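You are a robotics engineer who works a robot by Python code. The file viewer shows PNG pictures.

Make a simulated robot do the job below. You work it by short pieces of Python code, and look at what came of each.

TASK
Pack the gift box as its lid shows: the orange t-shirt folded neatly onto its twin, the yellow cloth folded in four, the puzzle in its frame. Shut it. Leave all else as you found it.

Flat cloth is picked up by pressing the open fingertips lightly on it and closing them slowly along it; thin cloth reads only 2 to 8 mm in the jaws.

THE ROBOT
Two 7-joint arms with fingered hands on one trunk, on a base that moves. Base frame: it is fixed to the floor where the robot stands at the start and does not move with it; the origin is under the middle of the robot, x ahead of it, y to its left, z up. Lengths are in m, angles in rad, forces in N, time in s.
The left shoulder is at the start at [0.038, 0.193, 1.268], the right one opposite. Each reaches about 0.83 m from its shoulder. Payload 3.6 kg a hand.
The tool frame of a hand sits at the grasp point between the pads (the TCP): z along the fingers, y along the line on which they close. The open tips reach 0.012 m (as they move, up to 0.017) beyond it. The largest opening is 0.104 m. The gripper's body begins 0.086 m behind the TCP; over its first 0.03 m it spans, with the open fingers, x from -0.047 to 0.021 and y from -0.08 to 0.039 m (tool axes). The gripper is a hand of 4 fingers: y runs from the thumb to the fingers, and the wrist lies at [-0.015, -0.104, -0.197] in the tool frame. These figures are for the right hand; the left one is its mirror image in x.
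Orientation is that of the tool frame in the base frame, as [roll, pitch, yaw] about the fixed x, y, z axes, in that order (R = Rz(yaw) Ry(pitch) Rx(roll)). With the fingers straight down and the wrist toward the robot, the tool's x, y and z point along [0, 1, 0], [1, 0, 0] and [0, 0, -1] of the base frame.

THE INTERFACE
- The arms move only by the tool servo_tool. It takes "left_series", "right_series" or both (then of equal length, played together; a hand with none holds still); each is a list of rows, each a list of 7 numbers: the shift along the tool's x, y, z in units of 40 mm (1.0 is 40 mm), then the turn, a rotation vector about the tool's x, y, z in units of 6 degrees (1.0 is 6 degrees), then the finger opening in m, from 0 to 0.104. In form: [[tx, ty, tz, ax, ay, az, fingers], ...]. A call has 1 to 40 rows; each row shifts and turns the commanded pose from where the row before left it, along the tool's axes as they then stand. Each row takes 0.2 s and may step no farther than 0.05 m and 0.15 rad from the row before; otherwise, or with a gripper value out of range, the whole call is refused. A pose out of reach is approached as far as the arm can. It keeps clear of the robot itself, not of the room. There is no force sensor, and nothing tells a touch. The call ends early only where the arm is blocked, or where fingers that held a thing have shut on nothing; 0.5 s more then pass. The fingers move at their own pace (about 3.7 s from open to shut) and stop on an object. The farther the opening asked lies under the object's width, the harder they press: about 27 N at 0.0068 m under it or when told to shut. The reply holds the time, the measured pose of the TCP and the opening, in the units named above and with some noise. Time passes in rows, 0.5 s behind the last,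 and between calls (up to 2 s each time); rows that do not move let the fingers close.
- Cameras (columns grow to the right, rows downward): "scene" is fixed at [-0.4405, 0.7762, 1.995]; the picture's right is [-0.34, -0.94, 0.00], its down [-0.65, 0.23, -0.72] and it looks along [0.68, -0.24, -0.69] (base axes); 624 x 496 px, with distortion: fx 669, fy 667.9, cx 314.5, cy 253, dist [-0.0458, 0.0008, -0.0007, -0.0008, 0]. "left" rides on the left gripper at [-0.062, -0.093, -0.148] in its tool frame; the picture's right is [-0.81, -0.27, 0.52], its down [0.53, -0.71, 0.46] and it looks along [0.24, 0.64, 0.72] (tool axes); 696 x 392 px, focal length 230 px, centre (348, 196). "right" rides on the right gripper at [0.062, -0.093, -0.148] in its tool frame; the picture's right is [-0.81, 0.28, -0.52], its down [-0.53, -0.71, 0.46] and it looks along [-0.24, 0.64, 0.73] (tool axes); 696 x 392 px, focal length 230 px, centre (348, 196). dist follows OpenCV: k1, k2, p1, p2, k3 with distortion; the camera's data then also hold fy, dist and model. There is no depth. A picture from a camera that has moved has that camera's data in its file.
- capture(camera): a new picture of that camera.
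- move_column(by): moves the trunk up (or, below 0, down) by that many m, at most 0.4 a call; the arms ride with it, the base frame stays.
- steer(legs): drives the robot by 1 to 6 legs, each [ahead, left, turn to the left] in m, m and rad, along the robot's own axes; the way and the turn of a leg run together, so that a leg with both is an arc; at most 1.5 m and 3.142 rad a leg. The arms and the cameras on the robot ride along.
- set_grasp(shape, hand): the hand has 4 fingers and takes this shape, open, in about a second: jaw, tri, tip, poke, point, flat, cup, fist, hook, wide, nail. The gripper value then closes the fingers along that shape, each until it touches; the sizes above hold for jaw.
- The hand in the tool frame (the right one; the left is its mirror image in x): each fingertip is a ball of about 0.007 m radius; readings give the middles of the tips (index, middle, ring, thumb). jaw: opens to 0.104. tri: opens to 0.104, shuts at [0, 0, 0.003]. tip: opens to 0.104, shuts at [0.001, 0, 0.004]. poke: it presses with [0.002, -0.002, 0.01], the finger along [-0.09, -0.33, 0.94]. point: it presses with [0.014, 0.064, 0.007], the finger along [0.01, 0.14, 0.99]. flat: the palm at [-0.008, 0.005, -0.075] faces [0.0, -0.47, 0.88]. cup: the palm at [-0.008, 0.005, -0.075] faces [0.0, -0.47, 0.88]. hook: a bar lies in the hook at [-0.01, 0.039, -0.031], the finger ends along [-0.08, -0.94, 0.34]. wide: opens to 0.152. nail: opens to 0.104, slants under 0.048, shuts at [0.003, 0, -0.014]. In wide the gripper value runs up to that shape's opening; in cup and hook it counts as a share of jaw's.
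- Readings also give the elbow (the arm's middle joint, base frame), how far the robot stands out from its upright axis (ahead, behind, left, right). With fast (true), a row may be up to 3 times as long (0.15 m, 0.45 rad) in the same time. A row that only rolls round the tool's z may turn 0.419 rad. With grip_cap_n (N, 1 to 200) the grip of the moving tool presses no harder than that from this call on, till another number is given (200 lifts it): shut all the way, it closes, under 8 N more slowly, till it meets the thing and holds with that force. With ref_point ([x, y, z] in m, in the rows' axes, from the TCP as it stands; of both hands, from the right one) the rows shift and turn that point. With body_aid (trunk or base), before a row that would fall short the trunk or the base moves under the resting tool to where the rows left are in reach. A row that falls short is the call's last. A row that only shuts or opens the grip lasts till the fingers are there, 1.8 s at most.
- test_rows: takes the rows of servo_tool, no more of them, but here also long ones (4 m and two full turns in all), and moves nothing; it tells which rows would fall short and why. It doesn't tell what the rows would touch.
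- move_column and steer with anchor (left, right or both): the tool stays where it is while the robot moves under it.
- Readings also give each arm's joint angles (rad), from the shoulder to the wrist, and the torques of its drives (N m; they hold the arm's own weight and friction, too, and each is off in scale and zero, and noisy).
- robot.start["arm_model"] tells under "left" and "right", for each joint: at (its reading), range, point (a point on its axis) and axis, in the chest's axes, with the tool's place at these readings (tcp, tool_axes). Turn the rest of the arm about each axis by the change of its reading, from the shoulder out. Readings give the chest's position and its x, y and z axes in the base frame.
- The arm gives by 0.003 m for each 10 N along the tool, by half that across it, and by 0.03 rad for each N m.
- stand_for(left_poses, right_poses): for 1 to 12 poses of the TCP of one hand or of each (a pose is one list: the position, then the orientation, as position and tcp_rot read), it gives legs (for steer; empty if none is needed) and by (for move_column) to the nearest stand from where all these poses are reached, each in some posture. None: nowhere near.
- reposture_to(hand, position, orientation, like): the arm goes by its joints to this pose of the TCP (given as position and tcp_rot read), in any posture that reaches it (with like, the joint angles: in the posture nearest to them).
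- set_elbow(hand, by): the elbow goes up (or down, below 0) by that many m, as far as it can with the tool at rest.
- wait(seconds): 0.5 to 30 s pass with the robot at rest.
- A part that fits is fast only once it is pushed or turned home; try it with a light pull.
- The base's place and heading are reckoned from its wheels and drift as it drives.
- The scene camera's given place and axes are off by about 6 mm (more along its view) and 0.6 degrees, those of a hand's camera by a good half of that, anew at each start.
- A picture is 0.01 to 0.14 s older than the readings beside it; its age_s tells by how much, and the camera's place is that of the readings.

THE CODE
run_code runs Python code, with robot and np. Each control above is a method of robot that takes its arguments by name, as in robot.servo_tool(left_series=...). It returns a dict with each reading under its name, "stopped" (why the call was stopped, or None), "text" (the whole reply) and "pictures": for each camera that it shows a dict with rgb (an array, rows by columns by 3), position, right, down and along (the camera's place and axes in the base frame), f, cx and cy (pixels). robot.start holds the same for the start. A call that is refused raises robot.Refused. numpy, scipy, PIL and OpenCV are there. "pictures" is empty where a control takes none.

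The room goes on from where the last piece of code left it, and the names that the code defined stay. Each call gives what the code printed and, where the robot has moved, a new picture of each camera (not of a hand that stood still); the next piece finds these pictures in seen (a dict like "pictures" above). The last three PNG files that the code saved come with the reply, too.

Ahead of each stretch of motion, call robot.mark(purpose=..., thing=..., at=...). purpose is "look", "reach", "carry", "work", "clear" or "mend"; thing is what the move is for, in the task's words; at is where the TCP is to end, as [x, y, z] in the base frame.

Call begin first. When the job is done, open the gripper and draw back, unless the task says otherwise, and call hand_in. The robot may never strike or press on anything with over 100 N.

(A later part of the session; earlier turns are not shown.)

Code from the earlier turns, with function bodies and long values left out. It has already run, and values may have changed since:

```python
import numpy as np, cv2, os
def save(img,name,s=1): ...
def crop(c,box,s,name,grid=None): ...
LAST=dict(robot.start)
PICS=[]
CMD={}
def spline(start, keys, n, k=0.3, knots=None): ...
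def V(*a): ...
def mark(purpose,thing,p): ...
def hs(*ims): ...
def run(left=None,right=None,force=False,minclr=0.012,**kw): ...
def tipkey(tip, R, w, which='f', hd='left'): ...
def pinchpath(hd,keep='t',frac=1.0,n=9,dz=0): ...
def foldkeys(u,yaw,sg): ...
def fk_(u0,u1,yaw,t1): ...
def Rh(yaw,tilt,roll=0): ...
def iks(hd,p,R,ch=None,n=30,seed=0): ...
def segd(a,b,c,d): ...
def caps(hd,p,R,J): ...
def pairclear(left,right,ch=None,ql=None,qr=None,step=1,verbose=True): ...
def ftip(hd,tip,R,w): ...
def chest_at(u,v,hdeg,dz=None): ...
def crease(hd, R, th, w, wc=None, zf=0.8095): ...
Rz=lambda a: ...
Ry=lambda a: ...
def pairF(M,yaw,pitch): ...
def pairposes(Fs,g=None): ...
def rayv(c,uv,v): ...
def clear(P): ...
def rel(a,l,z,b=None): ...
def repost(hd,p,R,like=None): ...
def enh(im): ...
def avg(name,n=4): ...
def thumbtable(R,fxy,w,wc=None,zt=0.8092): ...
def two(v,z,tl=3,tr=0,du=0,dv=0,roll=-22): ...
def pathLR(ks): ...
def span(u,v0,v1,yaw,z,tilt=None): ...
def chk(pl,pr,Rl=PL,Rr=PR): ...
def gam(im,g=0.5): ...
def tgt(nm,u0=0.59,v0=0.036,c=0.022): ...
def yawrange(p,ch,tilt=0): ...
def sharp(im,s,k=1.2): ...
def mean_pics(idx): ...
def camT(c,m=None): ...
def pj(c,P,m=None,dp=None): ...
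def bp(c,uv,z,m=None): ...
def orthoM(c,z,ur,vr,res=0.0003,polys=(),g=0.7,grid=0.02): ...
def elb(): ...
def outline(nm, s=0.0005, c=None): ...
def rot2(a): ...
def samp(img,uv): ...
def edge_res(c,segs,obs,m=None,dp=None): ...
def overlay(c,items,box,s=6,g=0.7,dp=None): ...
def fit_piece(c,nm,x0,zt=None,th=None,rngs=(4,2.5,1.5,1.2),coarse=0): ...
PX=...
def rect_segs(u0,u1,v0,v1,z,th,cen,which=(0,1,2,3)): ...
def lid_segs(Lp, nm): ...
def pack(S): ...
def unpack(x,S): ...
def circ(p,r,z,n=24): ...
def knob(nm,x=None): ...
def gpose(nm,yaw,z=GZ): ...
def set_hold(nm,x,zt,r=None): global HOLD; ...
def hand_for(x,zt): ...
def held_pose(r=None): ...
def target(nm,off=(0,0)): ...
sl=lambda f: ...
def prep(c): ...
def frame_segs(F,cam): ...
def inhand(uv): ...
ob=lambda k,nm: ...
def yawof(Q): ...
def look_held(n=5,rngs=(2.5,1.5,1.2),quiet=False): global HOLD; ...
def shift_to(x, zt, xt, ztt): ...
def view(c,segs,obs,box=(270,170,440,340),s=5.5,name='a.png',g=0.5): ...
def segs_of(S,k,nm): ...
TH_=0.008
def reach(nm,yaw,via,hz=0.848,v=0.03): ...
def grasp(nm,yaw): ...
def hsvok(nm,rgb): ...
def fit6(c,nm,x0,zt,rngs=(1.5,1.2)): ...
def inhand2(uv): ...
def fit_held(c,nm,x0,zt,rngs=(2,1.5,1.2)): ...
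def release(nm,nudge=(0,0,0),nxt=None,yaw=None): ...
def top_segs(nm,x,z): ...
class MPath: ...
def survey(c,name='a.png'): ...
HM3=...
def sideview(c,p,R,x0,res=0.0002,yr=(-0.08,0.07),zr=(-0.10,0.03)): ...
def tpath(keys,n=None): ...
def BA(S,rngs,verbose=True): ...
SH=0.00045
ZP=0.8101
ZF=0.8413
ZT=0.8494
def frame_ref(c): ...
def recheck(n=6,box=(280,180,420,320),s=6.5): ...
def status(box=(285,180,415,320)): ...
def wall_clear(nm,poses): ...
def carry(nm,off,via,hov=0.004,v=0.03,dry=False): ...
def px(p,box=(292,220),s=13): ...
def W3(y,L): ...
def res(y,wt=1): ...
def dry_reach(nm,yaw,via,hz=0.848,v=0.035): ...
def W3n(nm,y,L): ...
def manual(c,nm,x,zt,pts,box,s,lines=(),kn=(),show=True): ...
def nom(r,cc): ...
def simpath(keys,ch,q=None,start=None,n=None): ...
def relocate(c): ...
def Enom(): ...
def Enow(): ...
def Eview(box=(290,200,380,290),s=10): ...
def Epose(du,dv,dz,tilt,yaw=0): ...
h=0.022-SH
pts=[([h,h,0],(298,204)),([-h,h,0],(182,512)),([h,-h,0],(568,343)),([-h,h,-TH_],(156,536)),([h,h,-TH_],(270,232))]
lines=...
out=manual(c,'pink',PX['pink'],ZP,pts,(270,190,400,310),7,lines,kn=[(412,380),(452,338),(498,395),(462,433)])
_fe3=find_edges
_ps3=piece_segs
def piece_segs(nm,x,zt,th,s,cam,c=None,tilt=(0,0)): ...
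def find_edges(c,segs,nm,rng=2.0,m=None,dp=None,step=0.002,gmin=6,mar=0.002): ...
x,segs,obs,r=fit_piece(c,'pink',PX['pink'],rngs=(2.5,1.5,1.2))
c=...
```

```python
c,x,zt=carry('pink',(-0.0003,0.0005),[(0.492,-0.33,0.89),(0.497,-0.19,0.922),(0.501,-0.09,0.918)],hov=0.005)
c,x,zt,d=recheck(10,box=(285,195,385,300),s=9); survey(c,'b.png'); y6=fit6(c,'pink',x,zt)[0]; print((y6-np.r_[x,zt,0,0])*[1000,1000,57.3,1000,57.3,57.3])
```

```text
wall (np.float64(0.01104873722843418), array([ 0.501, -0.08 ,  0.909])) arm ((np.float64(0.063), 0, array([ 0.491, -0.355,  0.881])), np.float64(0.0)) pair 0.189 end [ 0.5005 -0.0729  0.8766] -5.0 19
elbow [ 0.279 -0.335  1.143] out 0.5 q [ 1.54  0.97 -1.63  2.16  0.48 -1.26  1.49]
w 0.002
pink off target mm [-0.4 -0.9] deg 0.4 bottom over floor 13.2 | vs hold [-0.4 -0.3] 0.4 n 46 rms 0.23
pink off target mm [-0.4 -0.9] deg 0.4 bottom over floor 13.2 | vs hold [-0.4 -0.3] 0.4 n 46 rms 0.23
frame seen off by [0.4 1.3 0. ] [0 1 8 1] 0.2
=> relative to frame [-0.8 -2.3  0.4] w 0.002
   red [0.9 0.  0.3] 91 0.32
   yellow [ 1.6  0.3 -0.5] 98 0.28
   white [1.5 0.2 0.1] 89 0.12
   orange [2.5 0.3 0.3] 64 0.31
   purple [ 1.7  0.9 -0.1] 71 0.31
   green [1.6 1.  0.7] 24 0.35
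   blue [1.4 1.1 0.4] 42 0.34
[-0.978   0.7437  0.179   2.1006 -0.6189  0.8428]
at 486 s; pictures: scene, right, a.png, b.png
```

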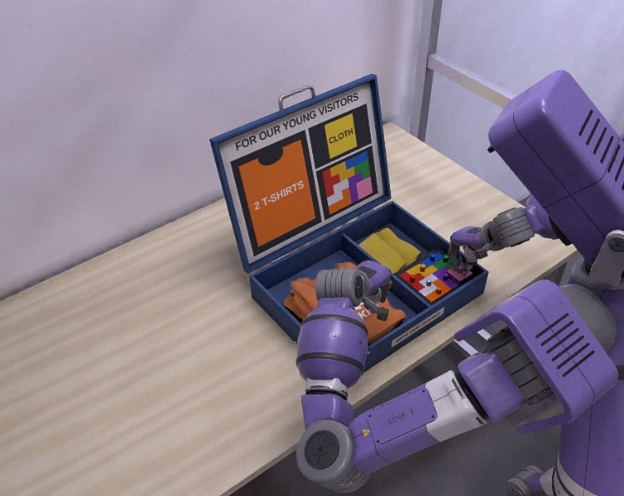

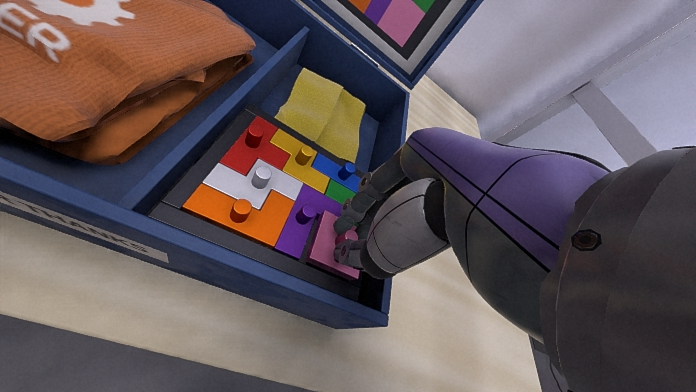

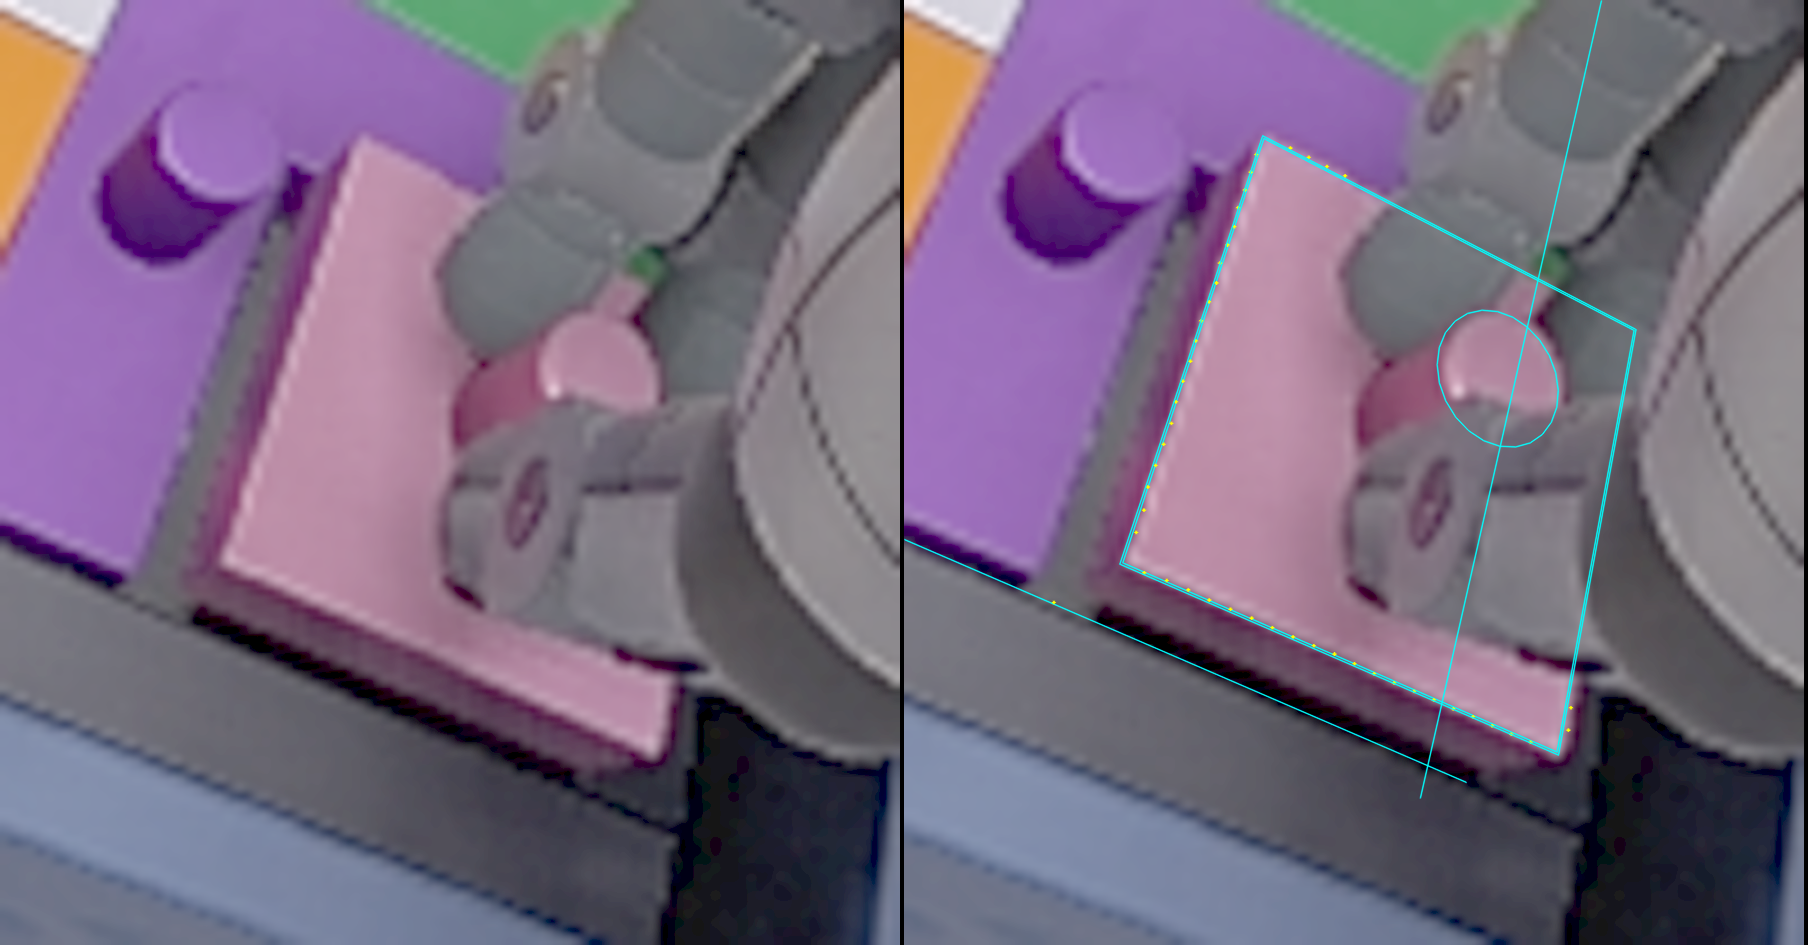

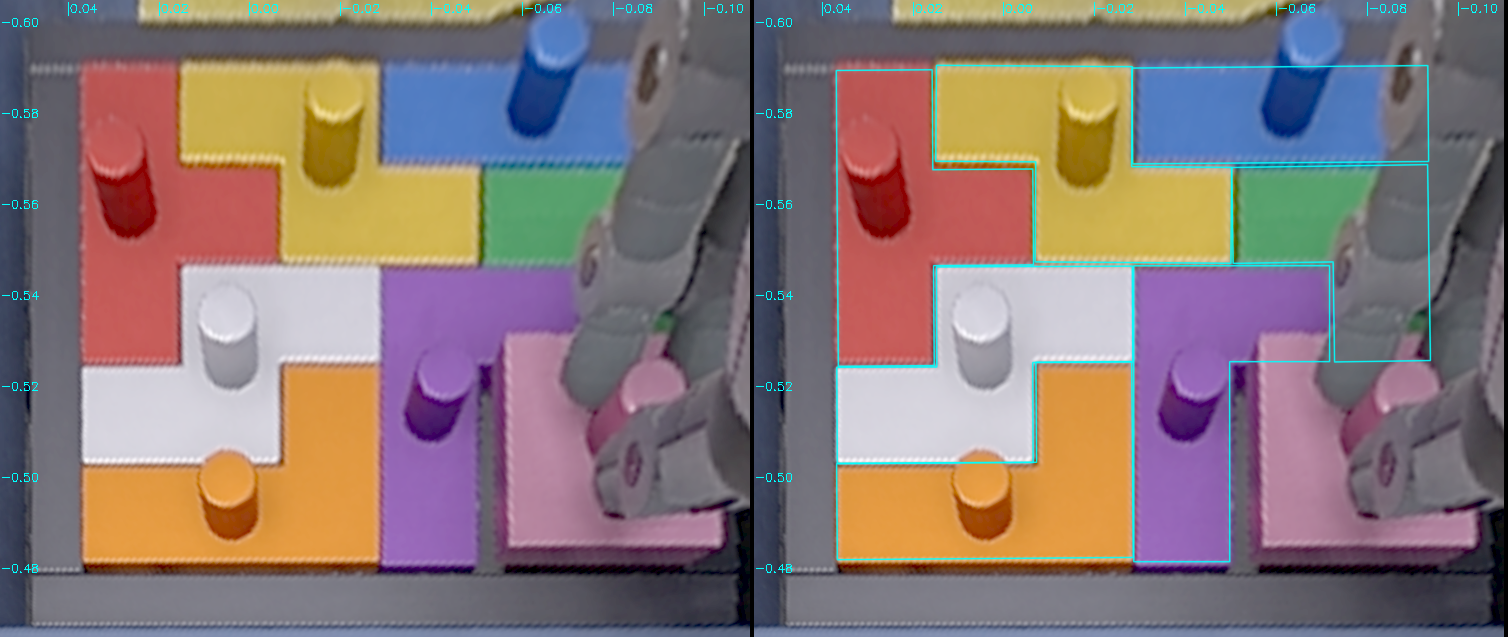

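```python
xt=target('pink',(0.0003,0.0001))
k1=shift_to(x,zt,xt,ZT+TH_+0.0015)
mark('carry','pink puzzle piece',k1[0]-V(0,0,0.009))
run(right=spline(CMD['right'],[k1],2),minclr=0.0); c,x2,zt2,d2=recheck(10,box=(285,195,385,300),s=9)
```

```text
pink off target mm [0.5 0.4] deg -0.1 bottom over floor 9.0 | vs hold [-0.  0.] -0.0 n 46 rms 0.22
frame seen off by [0.  1.3 0. ] [0 1 7 0] 0.05
=> relative to frame [ 0.5 -1.  -0.1] w 0.002
at 487 s; pictures: scene, right, a.png
```

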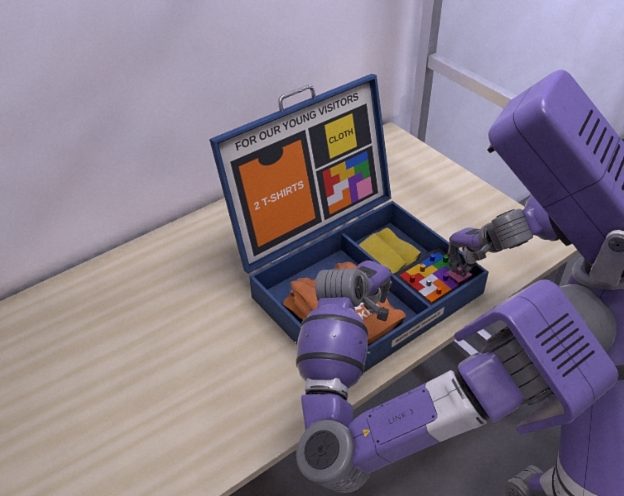

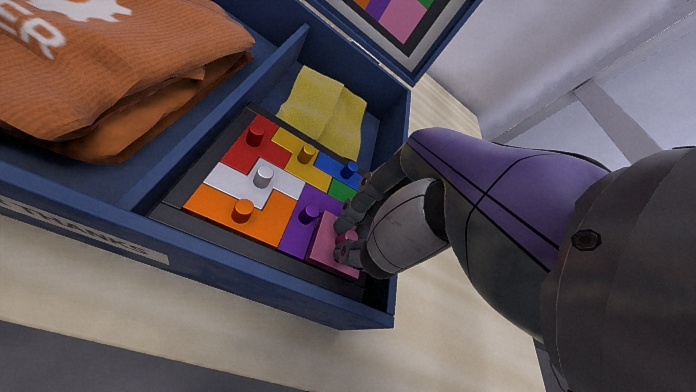

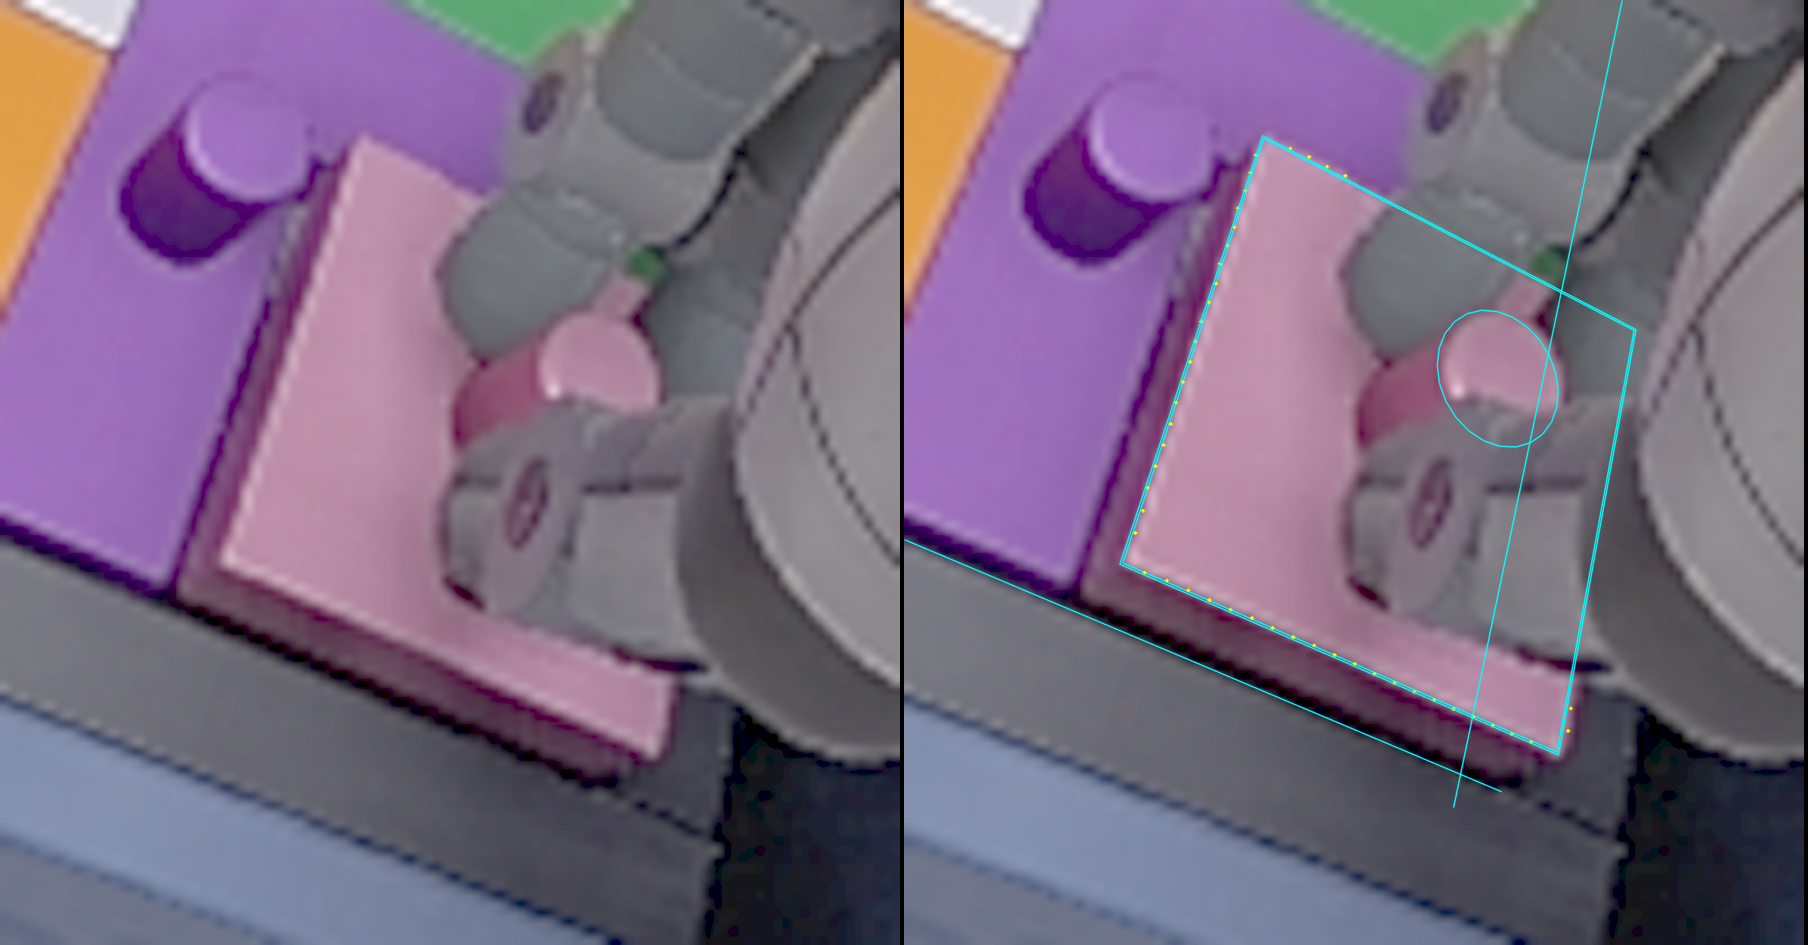

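```python
p,R,w=CMD['right']; k=(p+V(0,-0.0001,-0.0045),R,0)
run(right=spline(CMD['right'],[k],3),minclr=0.0); print(LAST['right_width']); c=status((285,195,385,300))
```

```text
0.002
kin off [ 0.7  0.1 -0.2] bottom 5.0
at 488 s; pictures: scene, right, a.png
```

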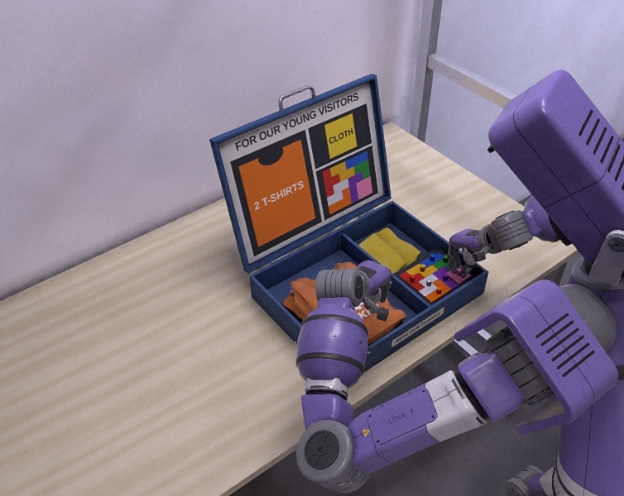

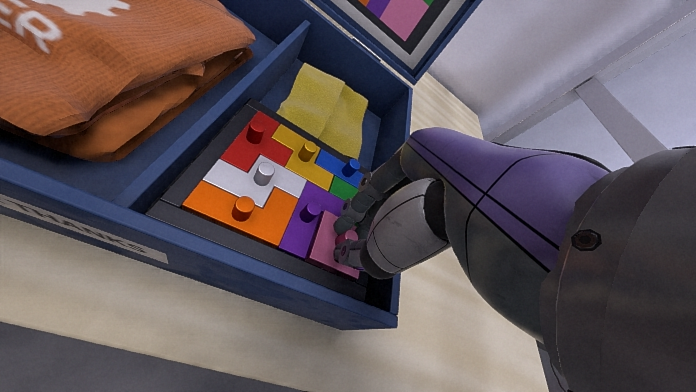

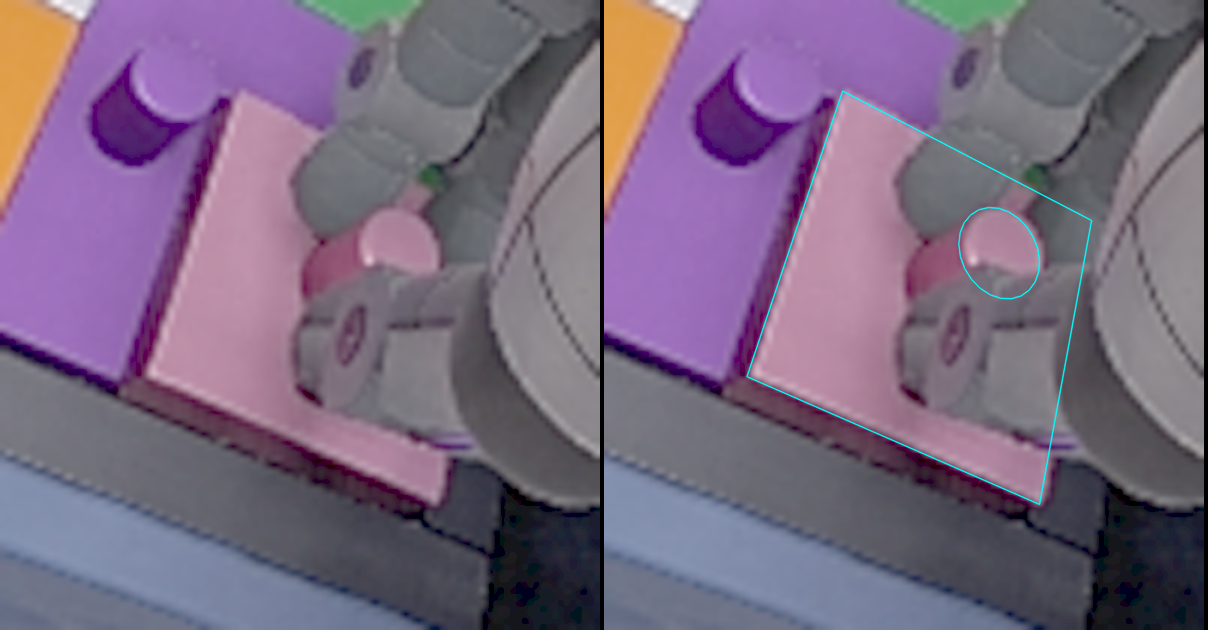

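```python
p,R,w=CMD['right']; k=(p+V(-0.0002,0.0001,-0.0045),R,0)
run(right=spline(CMD['right'],[k],2),minclr=0.0); hp,hQ=held_pose(); print('bottom',(hp[2]-TH_-ZF)*1000,LAST['right_width'])
c,_=release('pink',(0,0,0),(0.56,-0.11,0.93),-5)
```

```text
bottom 0.6972150951349843 0.0018
   red [0.3 0.2 0.3] 79 0.22
   yellow [ 1.2  0.8 -0.6] 93 0.27
   white [1.2 0.6 0.2] 96 0.08
   orange [1.8 0.6 0.3] 100 0.34
   purple [ 0.9  1.2 -0.4] 88 0.44
   green [1.9 0.5 1.2] 60 0.43
   blue [1.1 1.3 0.4] 73 0.56
   pink [0.4 0.7 1.5] 80 0.1
at 492 s; pictures: scene, right, a.png
```

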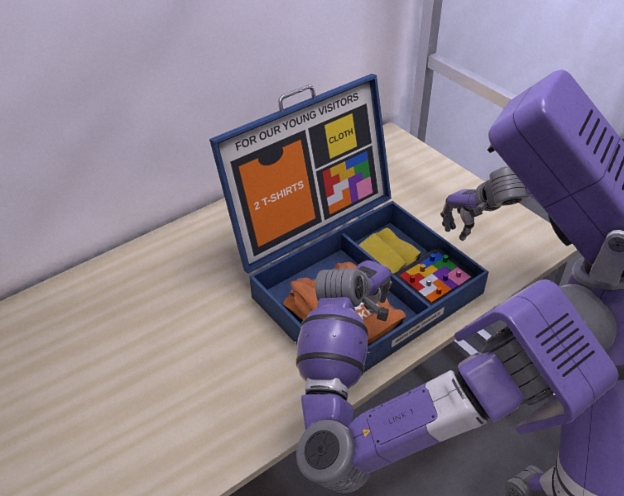

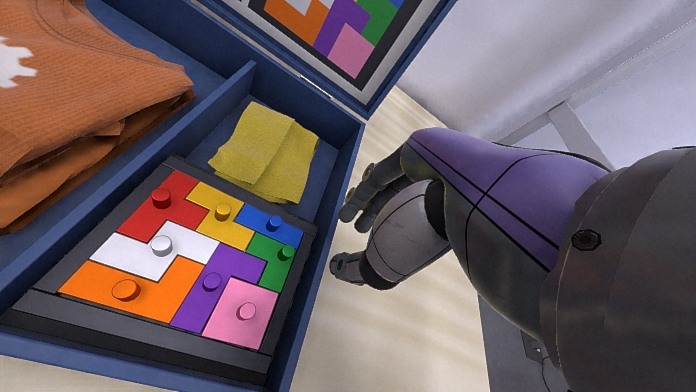

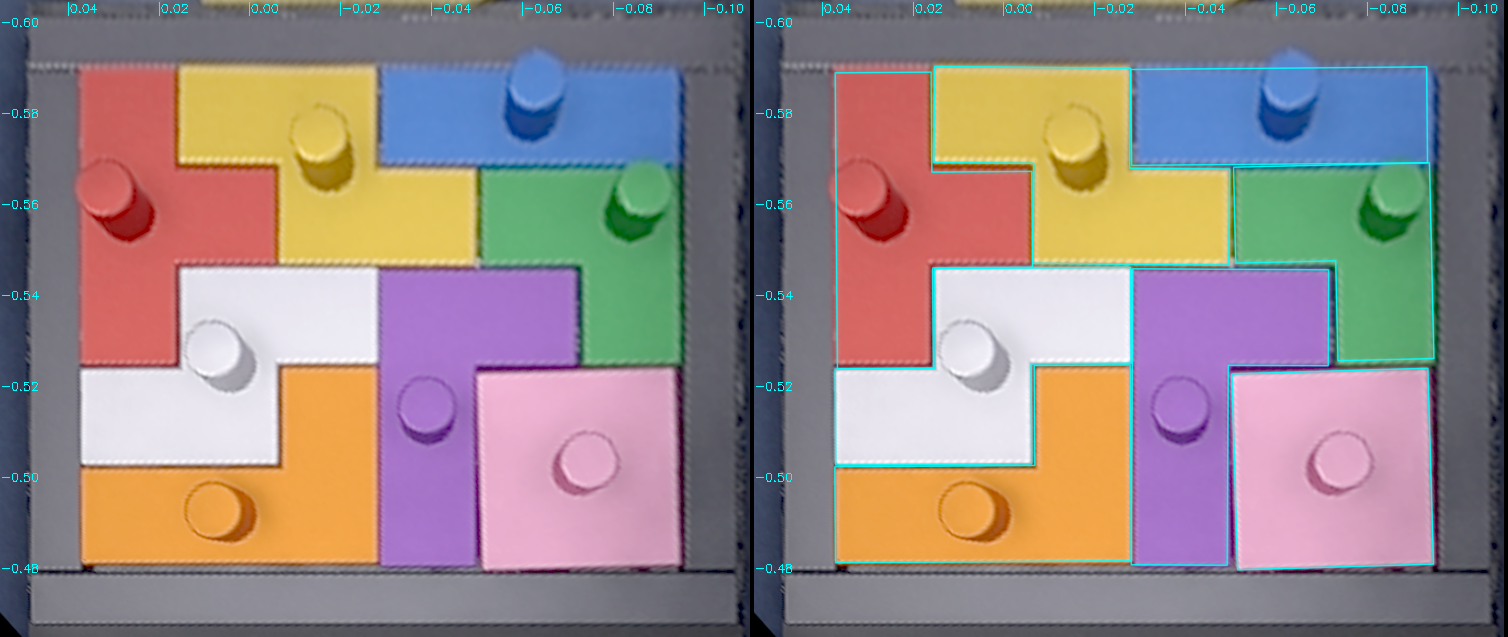

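```python
cR=avg('right',8); cL=avg('left',8); cS=avg('scene',8)
save(hs(gam(crop(cR,(195,85,335,220),6,None),0.7),orthoM(cR,0.815,(0.59,0.79),(-0.12,0.07),0.000247,g=0.7)),'a.png')
save(hs(gam(crop(cS,(255,70,335,130),10,None),0.8),gam(crop(cL,(0,80,100,155),8,None),0.9)),'b.png')
save(gam(crop(cS,(240,190,500,380),5,None),0.7),'c.png')
```

```text
at 492 s; pictures: a.png, b.png, c.png
```

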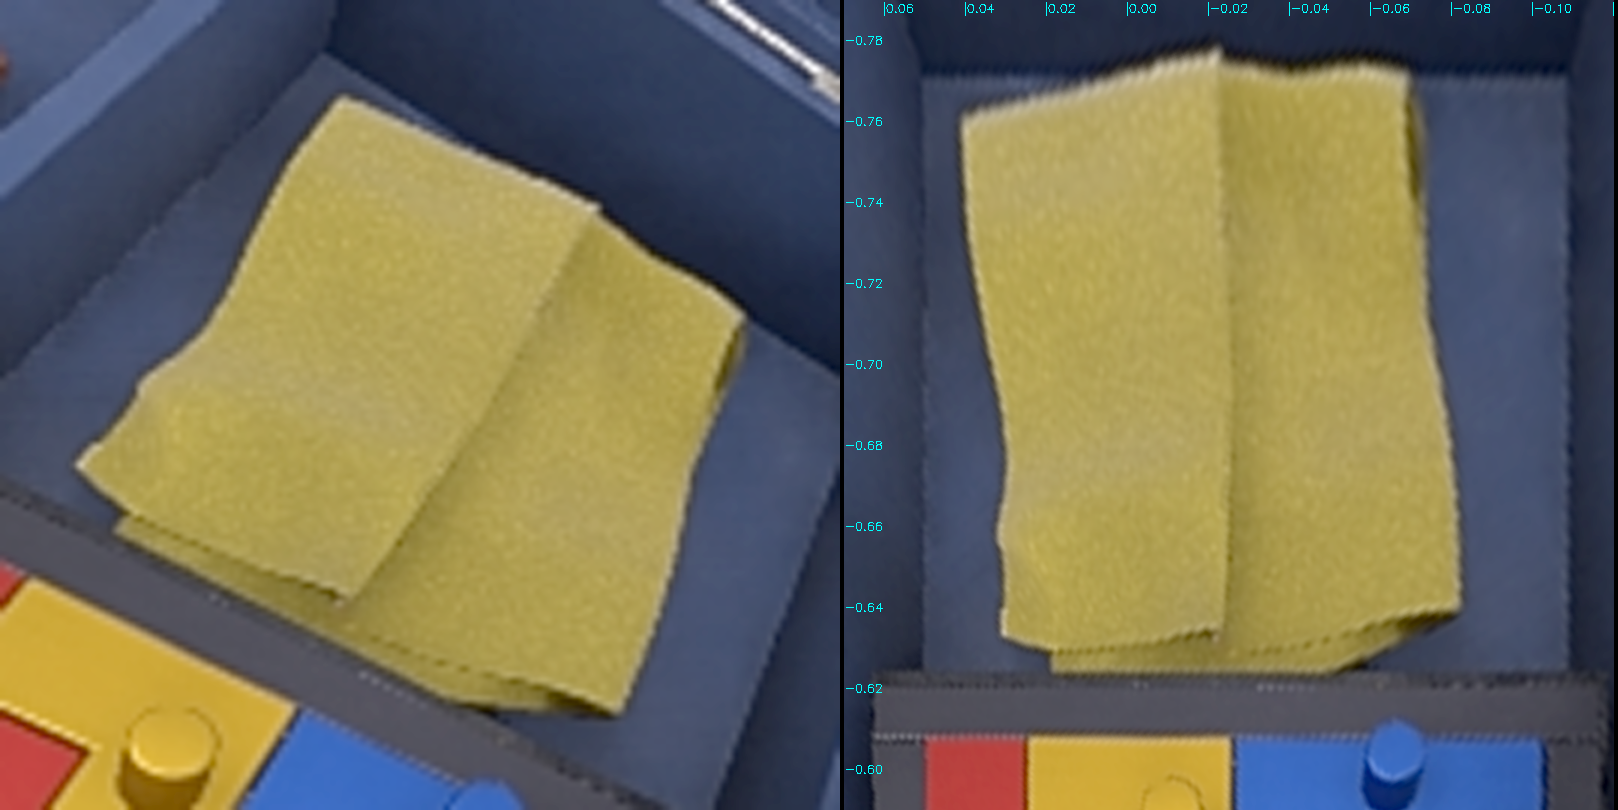

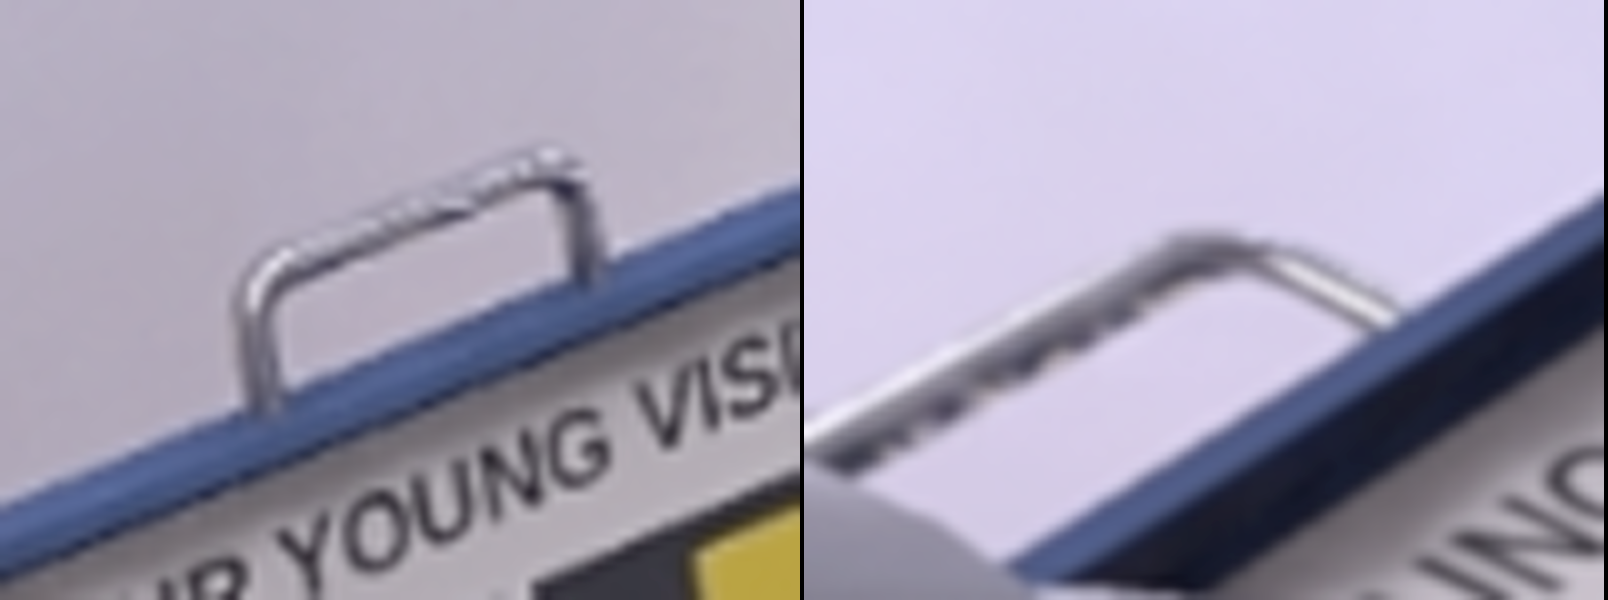

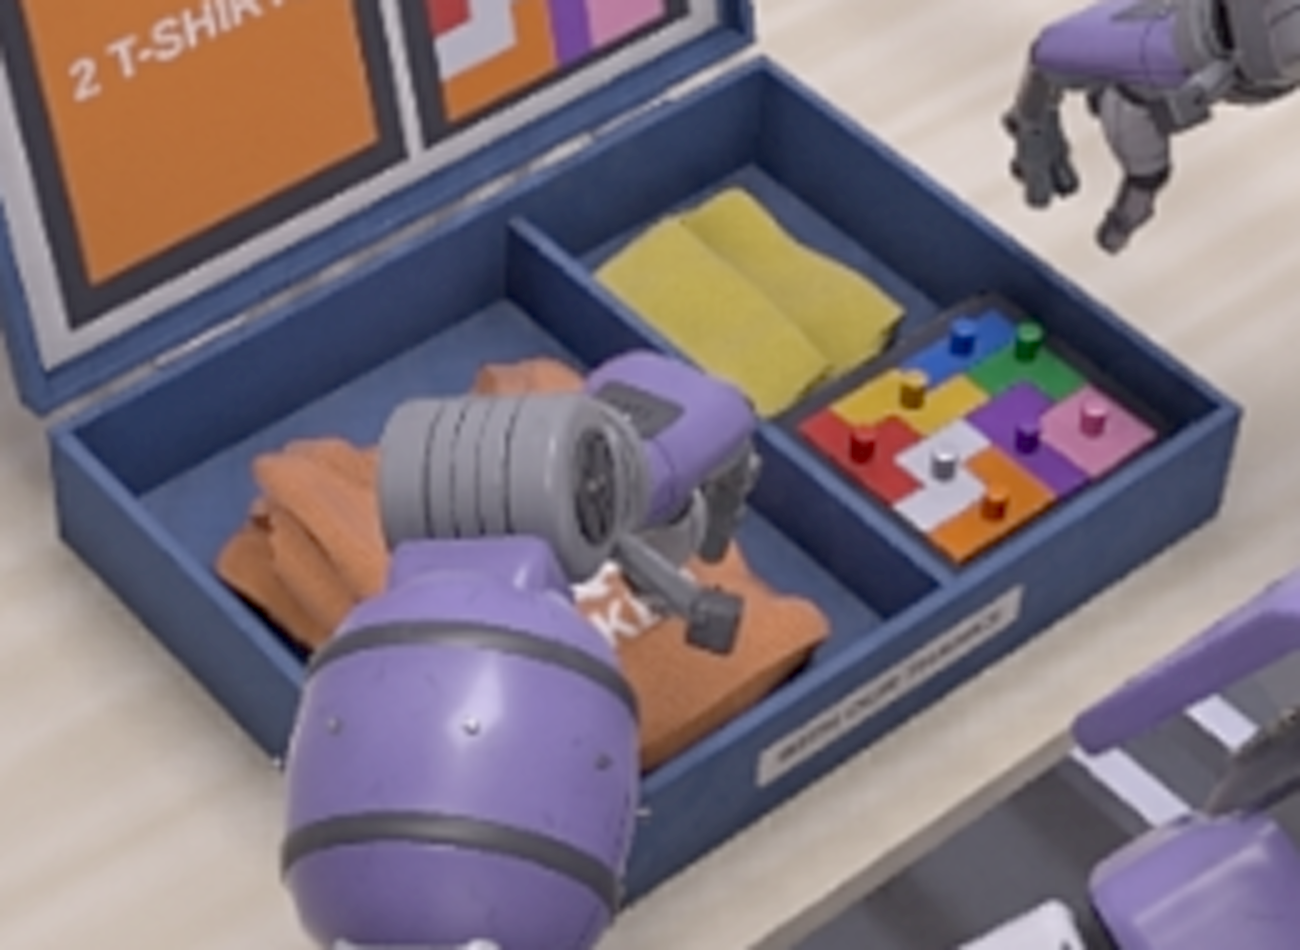

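```python
print(type(PICS),len(PICS))
try:
    ks=list(PICS.keys()); print(ks[:400])
except Exception as e:
    print(type(PICS[0]), PICS[0].keys() if hasattr(PICS[0],'keys') else [type(x) for x in PICS[0]])
import os; print(os.getcwd(),os.listdir('.')[:50])
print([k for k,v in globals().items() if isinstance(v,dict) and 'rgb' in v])
```

```text
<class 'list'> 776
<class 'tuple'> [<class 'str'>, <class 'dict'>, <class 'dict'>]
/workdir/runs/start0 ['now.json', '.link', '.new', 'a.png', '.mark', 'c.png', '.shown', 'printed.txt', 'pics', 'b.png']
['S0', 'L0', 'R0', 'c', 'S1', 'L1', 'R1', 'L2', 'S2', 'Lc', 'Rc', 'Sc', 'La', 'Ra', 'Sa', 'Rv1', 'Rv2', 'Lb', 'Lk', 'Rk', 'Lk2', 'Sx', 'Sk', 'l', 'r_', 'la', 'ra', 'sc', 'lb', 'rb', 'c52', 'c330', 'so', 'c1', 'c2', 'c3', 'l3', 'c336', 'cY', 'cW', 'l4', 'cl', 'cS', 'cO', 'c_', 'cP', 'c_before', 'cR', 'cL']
at 492 s; pictures: none, as the robot has not moved
```

```python
print(PICS[0][1].keys(),list(PICS[0][2].keys())[:12])
def tm(e):
    for d_ in e[1:]:
        for k in ('time','t','time_s'):
            if k in d_: return d_[k]
last=None; rows=[]
for i,e in enumerate(PICS):
    t=tm(e); key=(e[0],None if t is None else round(t))
    if key!=last: rows.append('%d:%s%s'%(i,e[0][0],'' if t is None else round(t)))
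    last=key
print(' '.join(rows))
```

```text
dict_keys(['position', 'right', 'down', 'along', 'f', 'cx', 'cy', 'age_s', 'rgb']) ['stopped', 'text', 't', 'left_position', 'left_tcp_rot', 'left_width', 'left_shape', 'left_fingertips', 'left_joint angles', 'left_joint torques', 'left_elbow', 'right_position']
0:l19 1:r19 2:l26 3:r26 4:l31 5:r31 6:s36 7:l38 8:r38 9:l44 10:l47 11:r47 12:l50 13:r50 14:l52 15:r52 16:l55 17:l61 18:r61 19:l66 20:r66 21:l71 22:r71 23:l76 24:r76 25:l81 26:r81 27:l87 28:r87 29:l94 30:r94 31:l99 32:r99 33:l108 34:r108 35:l118 36:r118 37:l123 38:r123 39:l126 40:r126 41:l131 42:r131 43:l136 44:r136 45:l142 46:r142 47:l145 48:r145 49:l150 50:r150 51:l160 52:r160 53:s160 57:r162 58:r164 59:r167 60:s171 61:r171 62:s180 63:l180 64:r180 65:s188 66:l188 67:r188 68:s191 69:l191 70:r191 71:l194 72:l197 73:s208 74:l208 75:r208 76:l208 80:r208 84:l210 88:l212 89:l218 90:l221 91:r221 92:l229 93:r229 94:s229 95:l233 96:r233 97:l238 98:r238 99:l238 103:r238 107:s238 111:l241 112:r241 113:l243 114:r243 115:l248 119:r248 123:s248 127:r248 137:l248 145:l254 147:r254 149:l258 151:r258 153:l262 155:r262 157:l262 158:r262 159:l263 160:r263 161:l266 162:r266 163:l266 167:l267 168:r267 169:l267 173:l270 174:r270 175:l272 176:r272 177:l275 178:r275 179:l275 183:r275 187:s275 190:l278 191:r278 192:l280 193:r280 194:l282 195:r282 196:l286 197:r286 198:l286 204:r286 210:l288 215:r288 219:l291 220:r291 221:l292 222:r292 223:l297 224:r297 225:l297 229:r297 233:l307 234:r307 235:l310 236:r310 237:l312 238:r312 239:l314 240:r314 241:l314 247:r314 253:l317 257:r317 261:l321 265:r321 269:l321 279:s321 291:l325 292:r325 293:l331 294:r331 295:l335 296:r335 297:l337 301:r337 305:l337 317:s337 323:l340 331:l343 335:r343 339:r345 343:s345 347:l348 351:r348 356:s348 360:r352 368:s352 371:r354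 379:r356 383:r357 387:r361 395:l361 399:r361 404:r362 409:r366 415:r369 420:r372 425:r376 439:r378 444:r379 449:r383 455:r386 460:r389 465:r394 481:r395 486:l395 492:r399 498:r406 503:r408 508:r413 514:r414 520:r416 531:r422 537:r424 542:r427 547:r430 569:r432 574:r433 579:r437 585:r441 590:r444 595:r449 617:r450 622:r451 627:r455 633:r457 639:r460 644:r463 649:r468 665:r469 673:r471 691:r472 699:r476 705:r479 710:r482 715:r486 731:r487 741:r488 746:r492 760:l492 768:s492
at 492 s; pictures: none, as the robot has not moved
```

```python
from PIL import Image, ImageDraw
def sheet(ids,cols=3,sc=1.0,name='a.png',g=0.75):
    W,H=int(696*sc),int(392*sc); im=Image.new('RGB',(W*cols,H*((len(ids)+cols-1)//cols)))
    for n,i in enumerate(ids):
        a=np.asarray(PICS[i][1]['rgb']); a=(255*(a/255.)**g).astype(np.uint8); t=Image.fromarray(a); t=t.resize((int(t.width*H/t.height),H),Image.LANCZOS)
        ImageDraw.Draw(t).text((4,4),'%d %s t%d'%(i,PICS[i][0],tm(PICS[i])),fill=(255,0,0)); im.paste(t,((n%cols)*W,(n//cols)*H))
    im.save(name)
sheet([107,115,119,123,145,147,149,151,153,155,161,162],3,0.9,'a.png')
sheet([173,174,177,178,187,192,193,196,197,210,215,221,222,223,224],3,0.9,'b.png')
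sheet([233,234,237,238,241,247,253,257,261,265,279,292,293,294,317],3,0.9,'c.png')
```

```text
at 492 s; pictures: a.png, b.png, c.png
```

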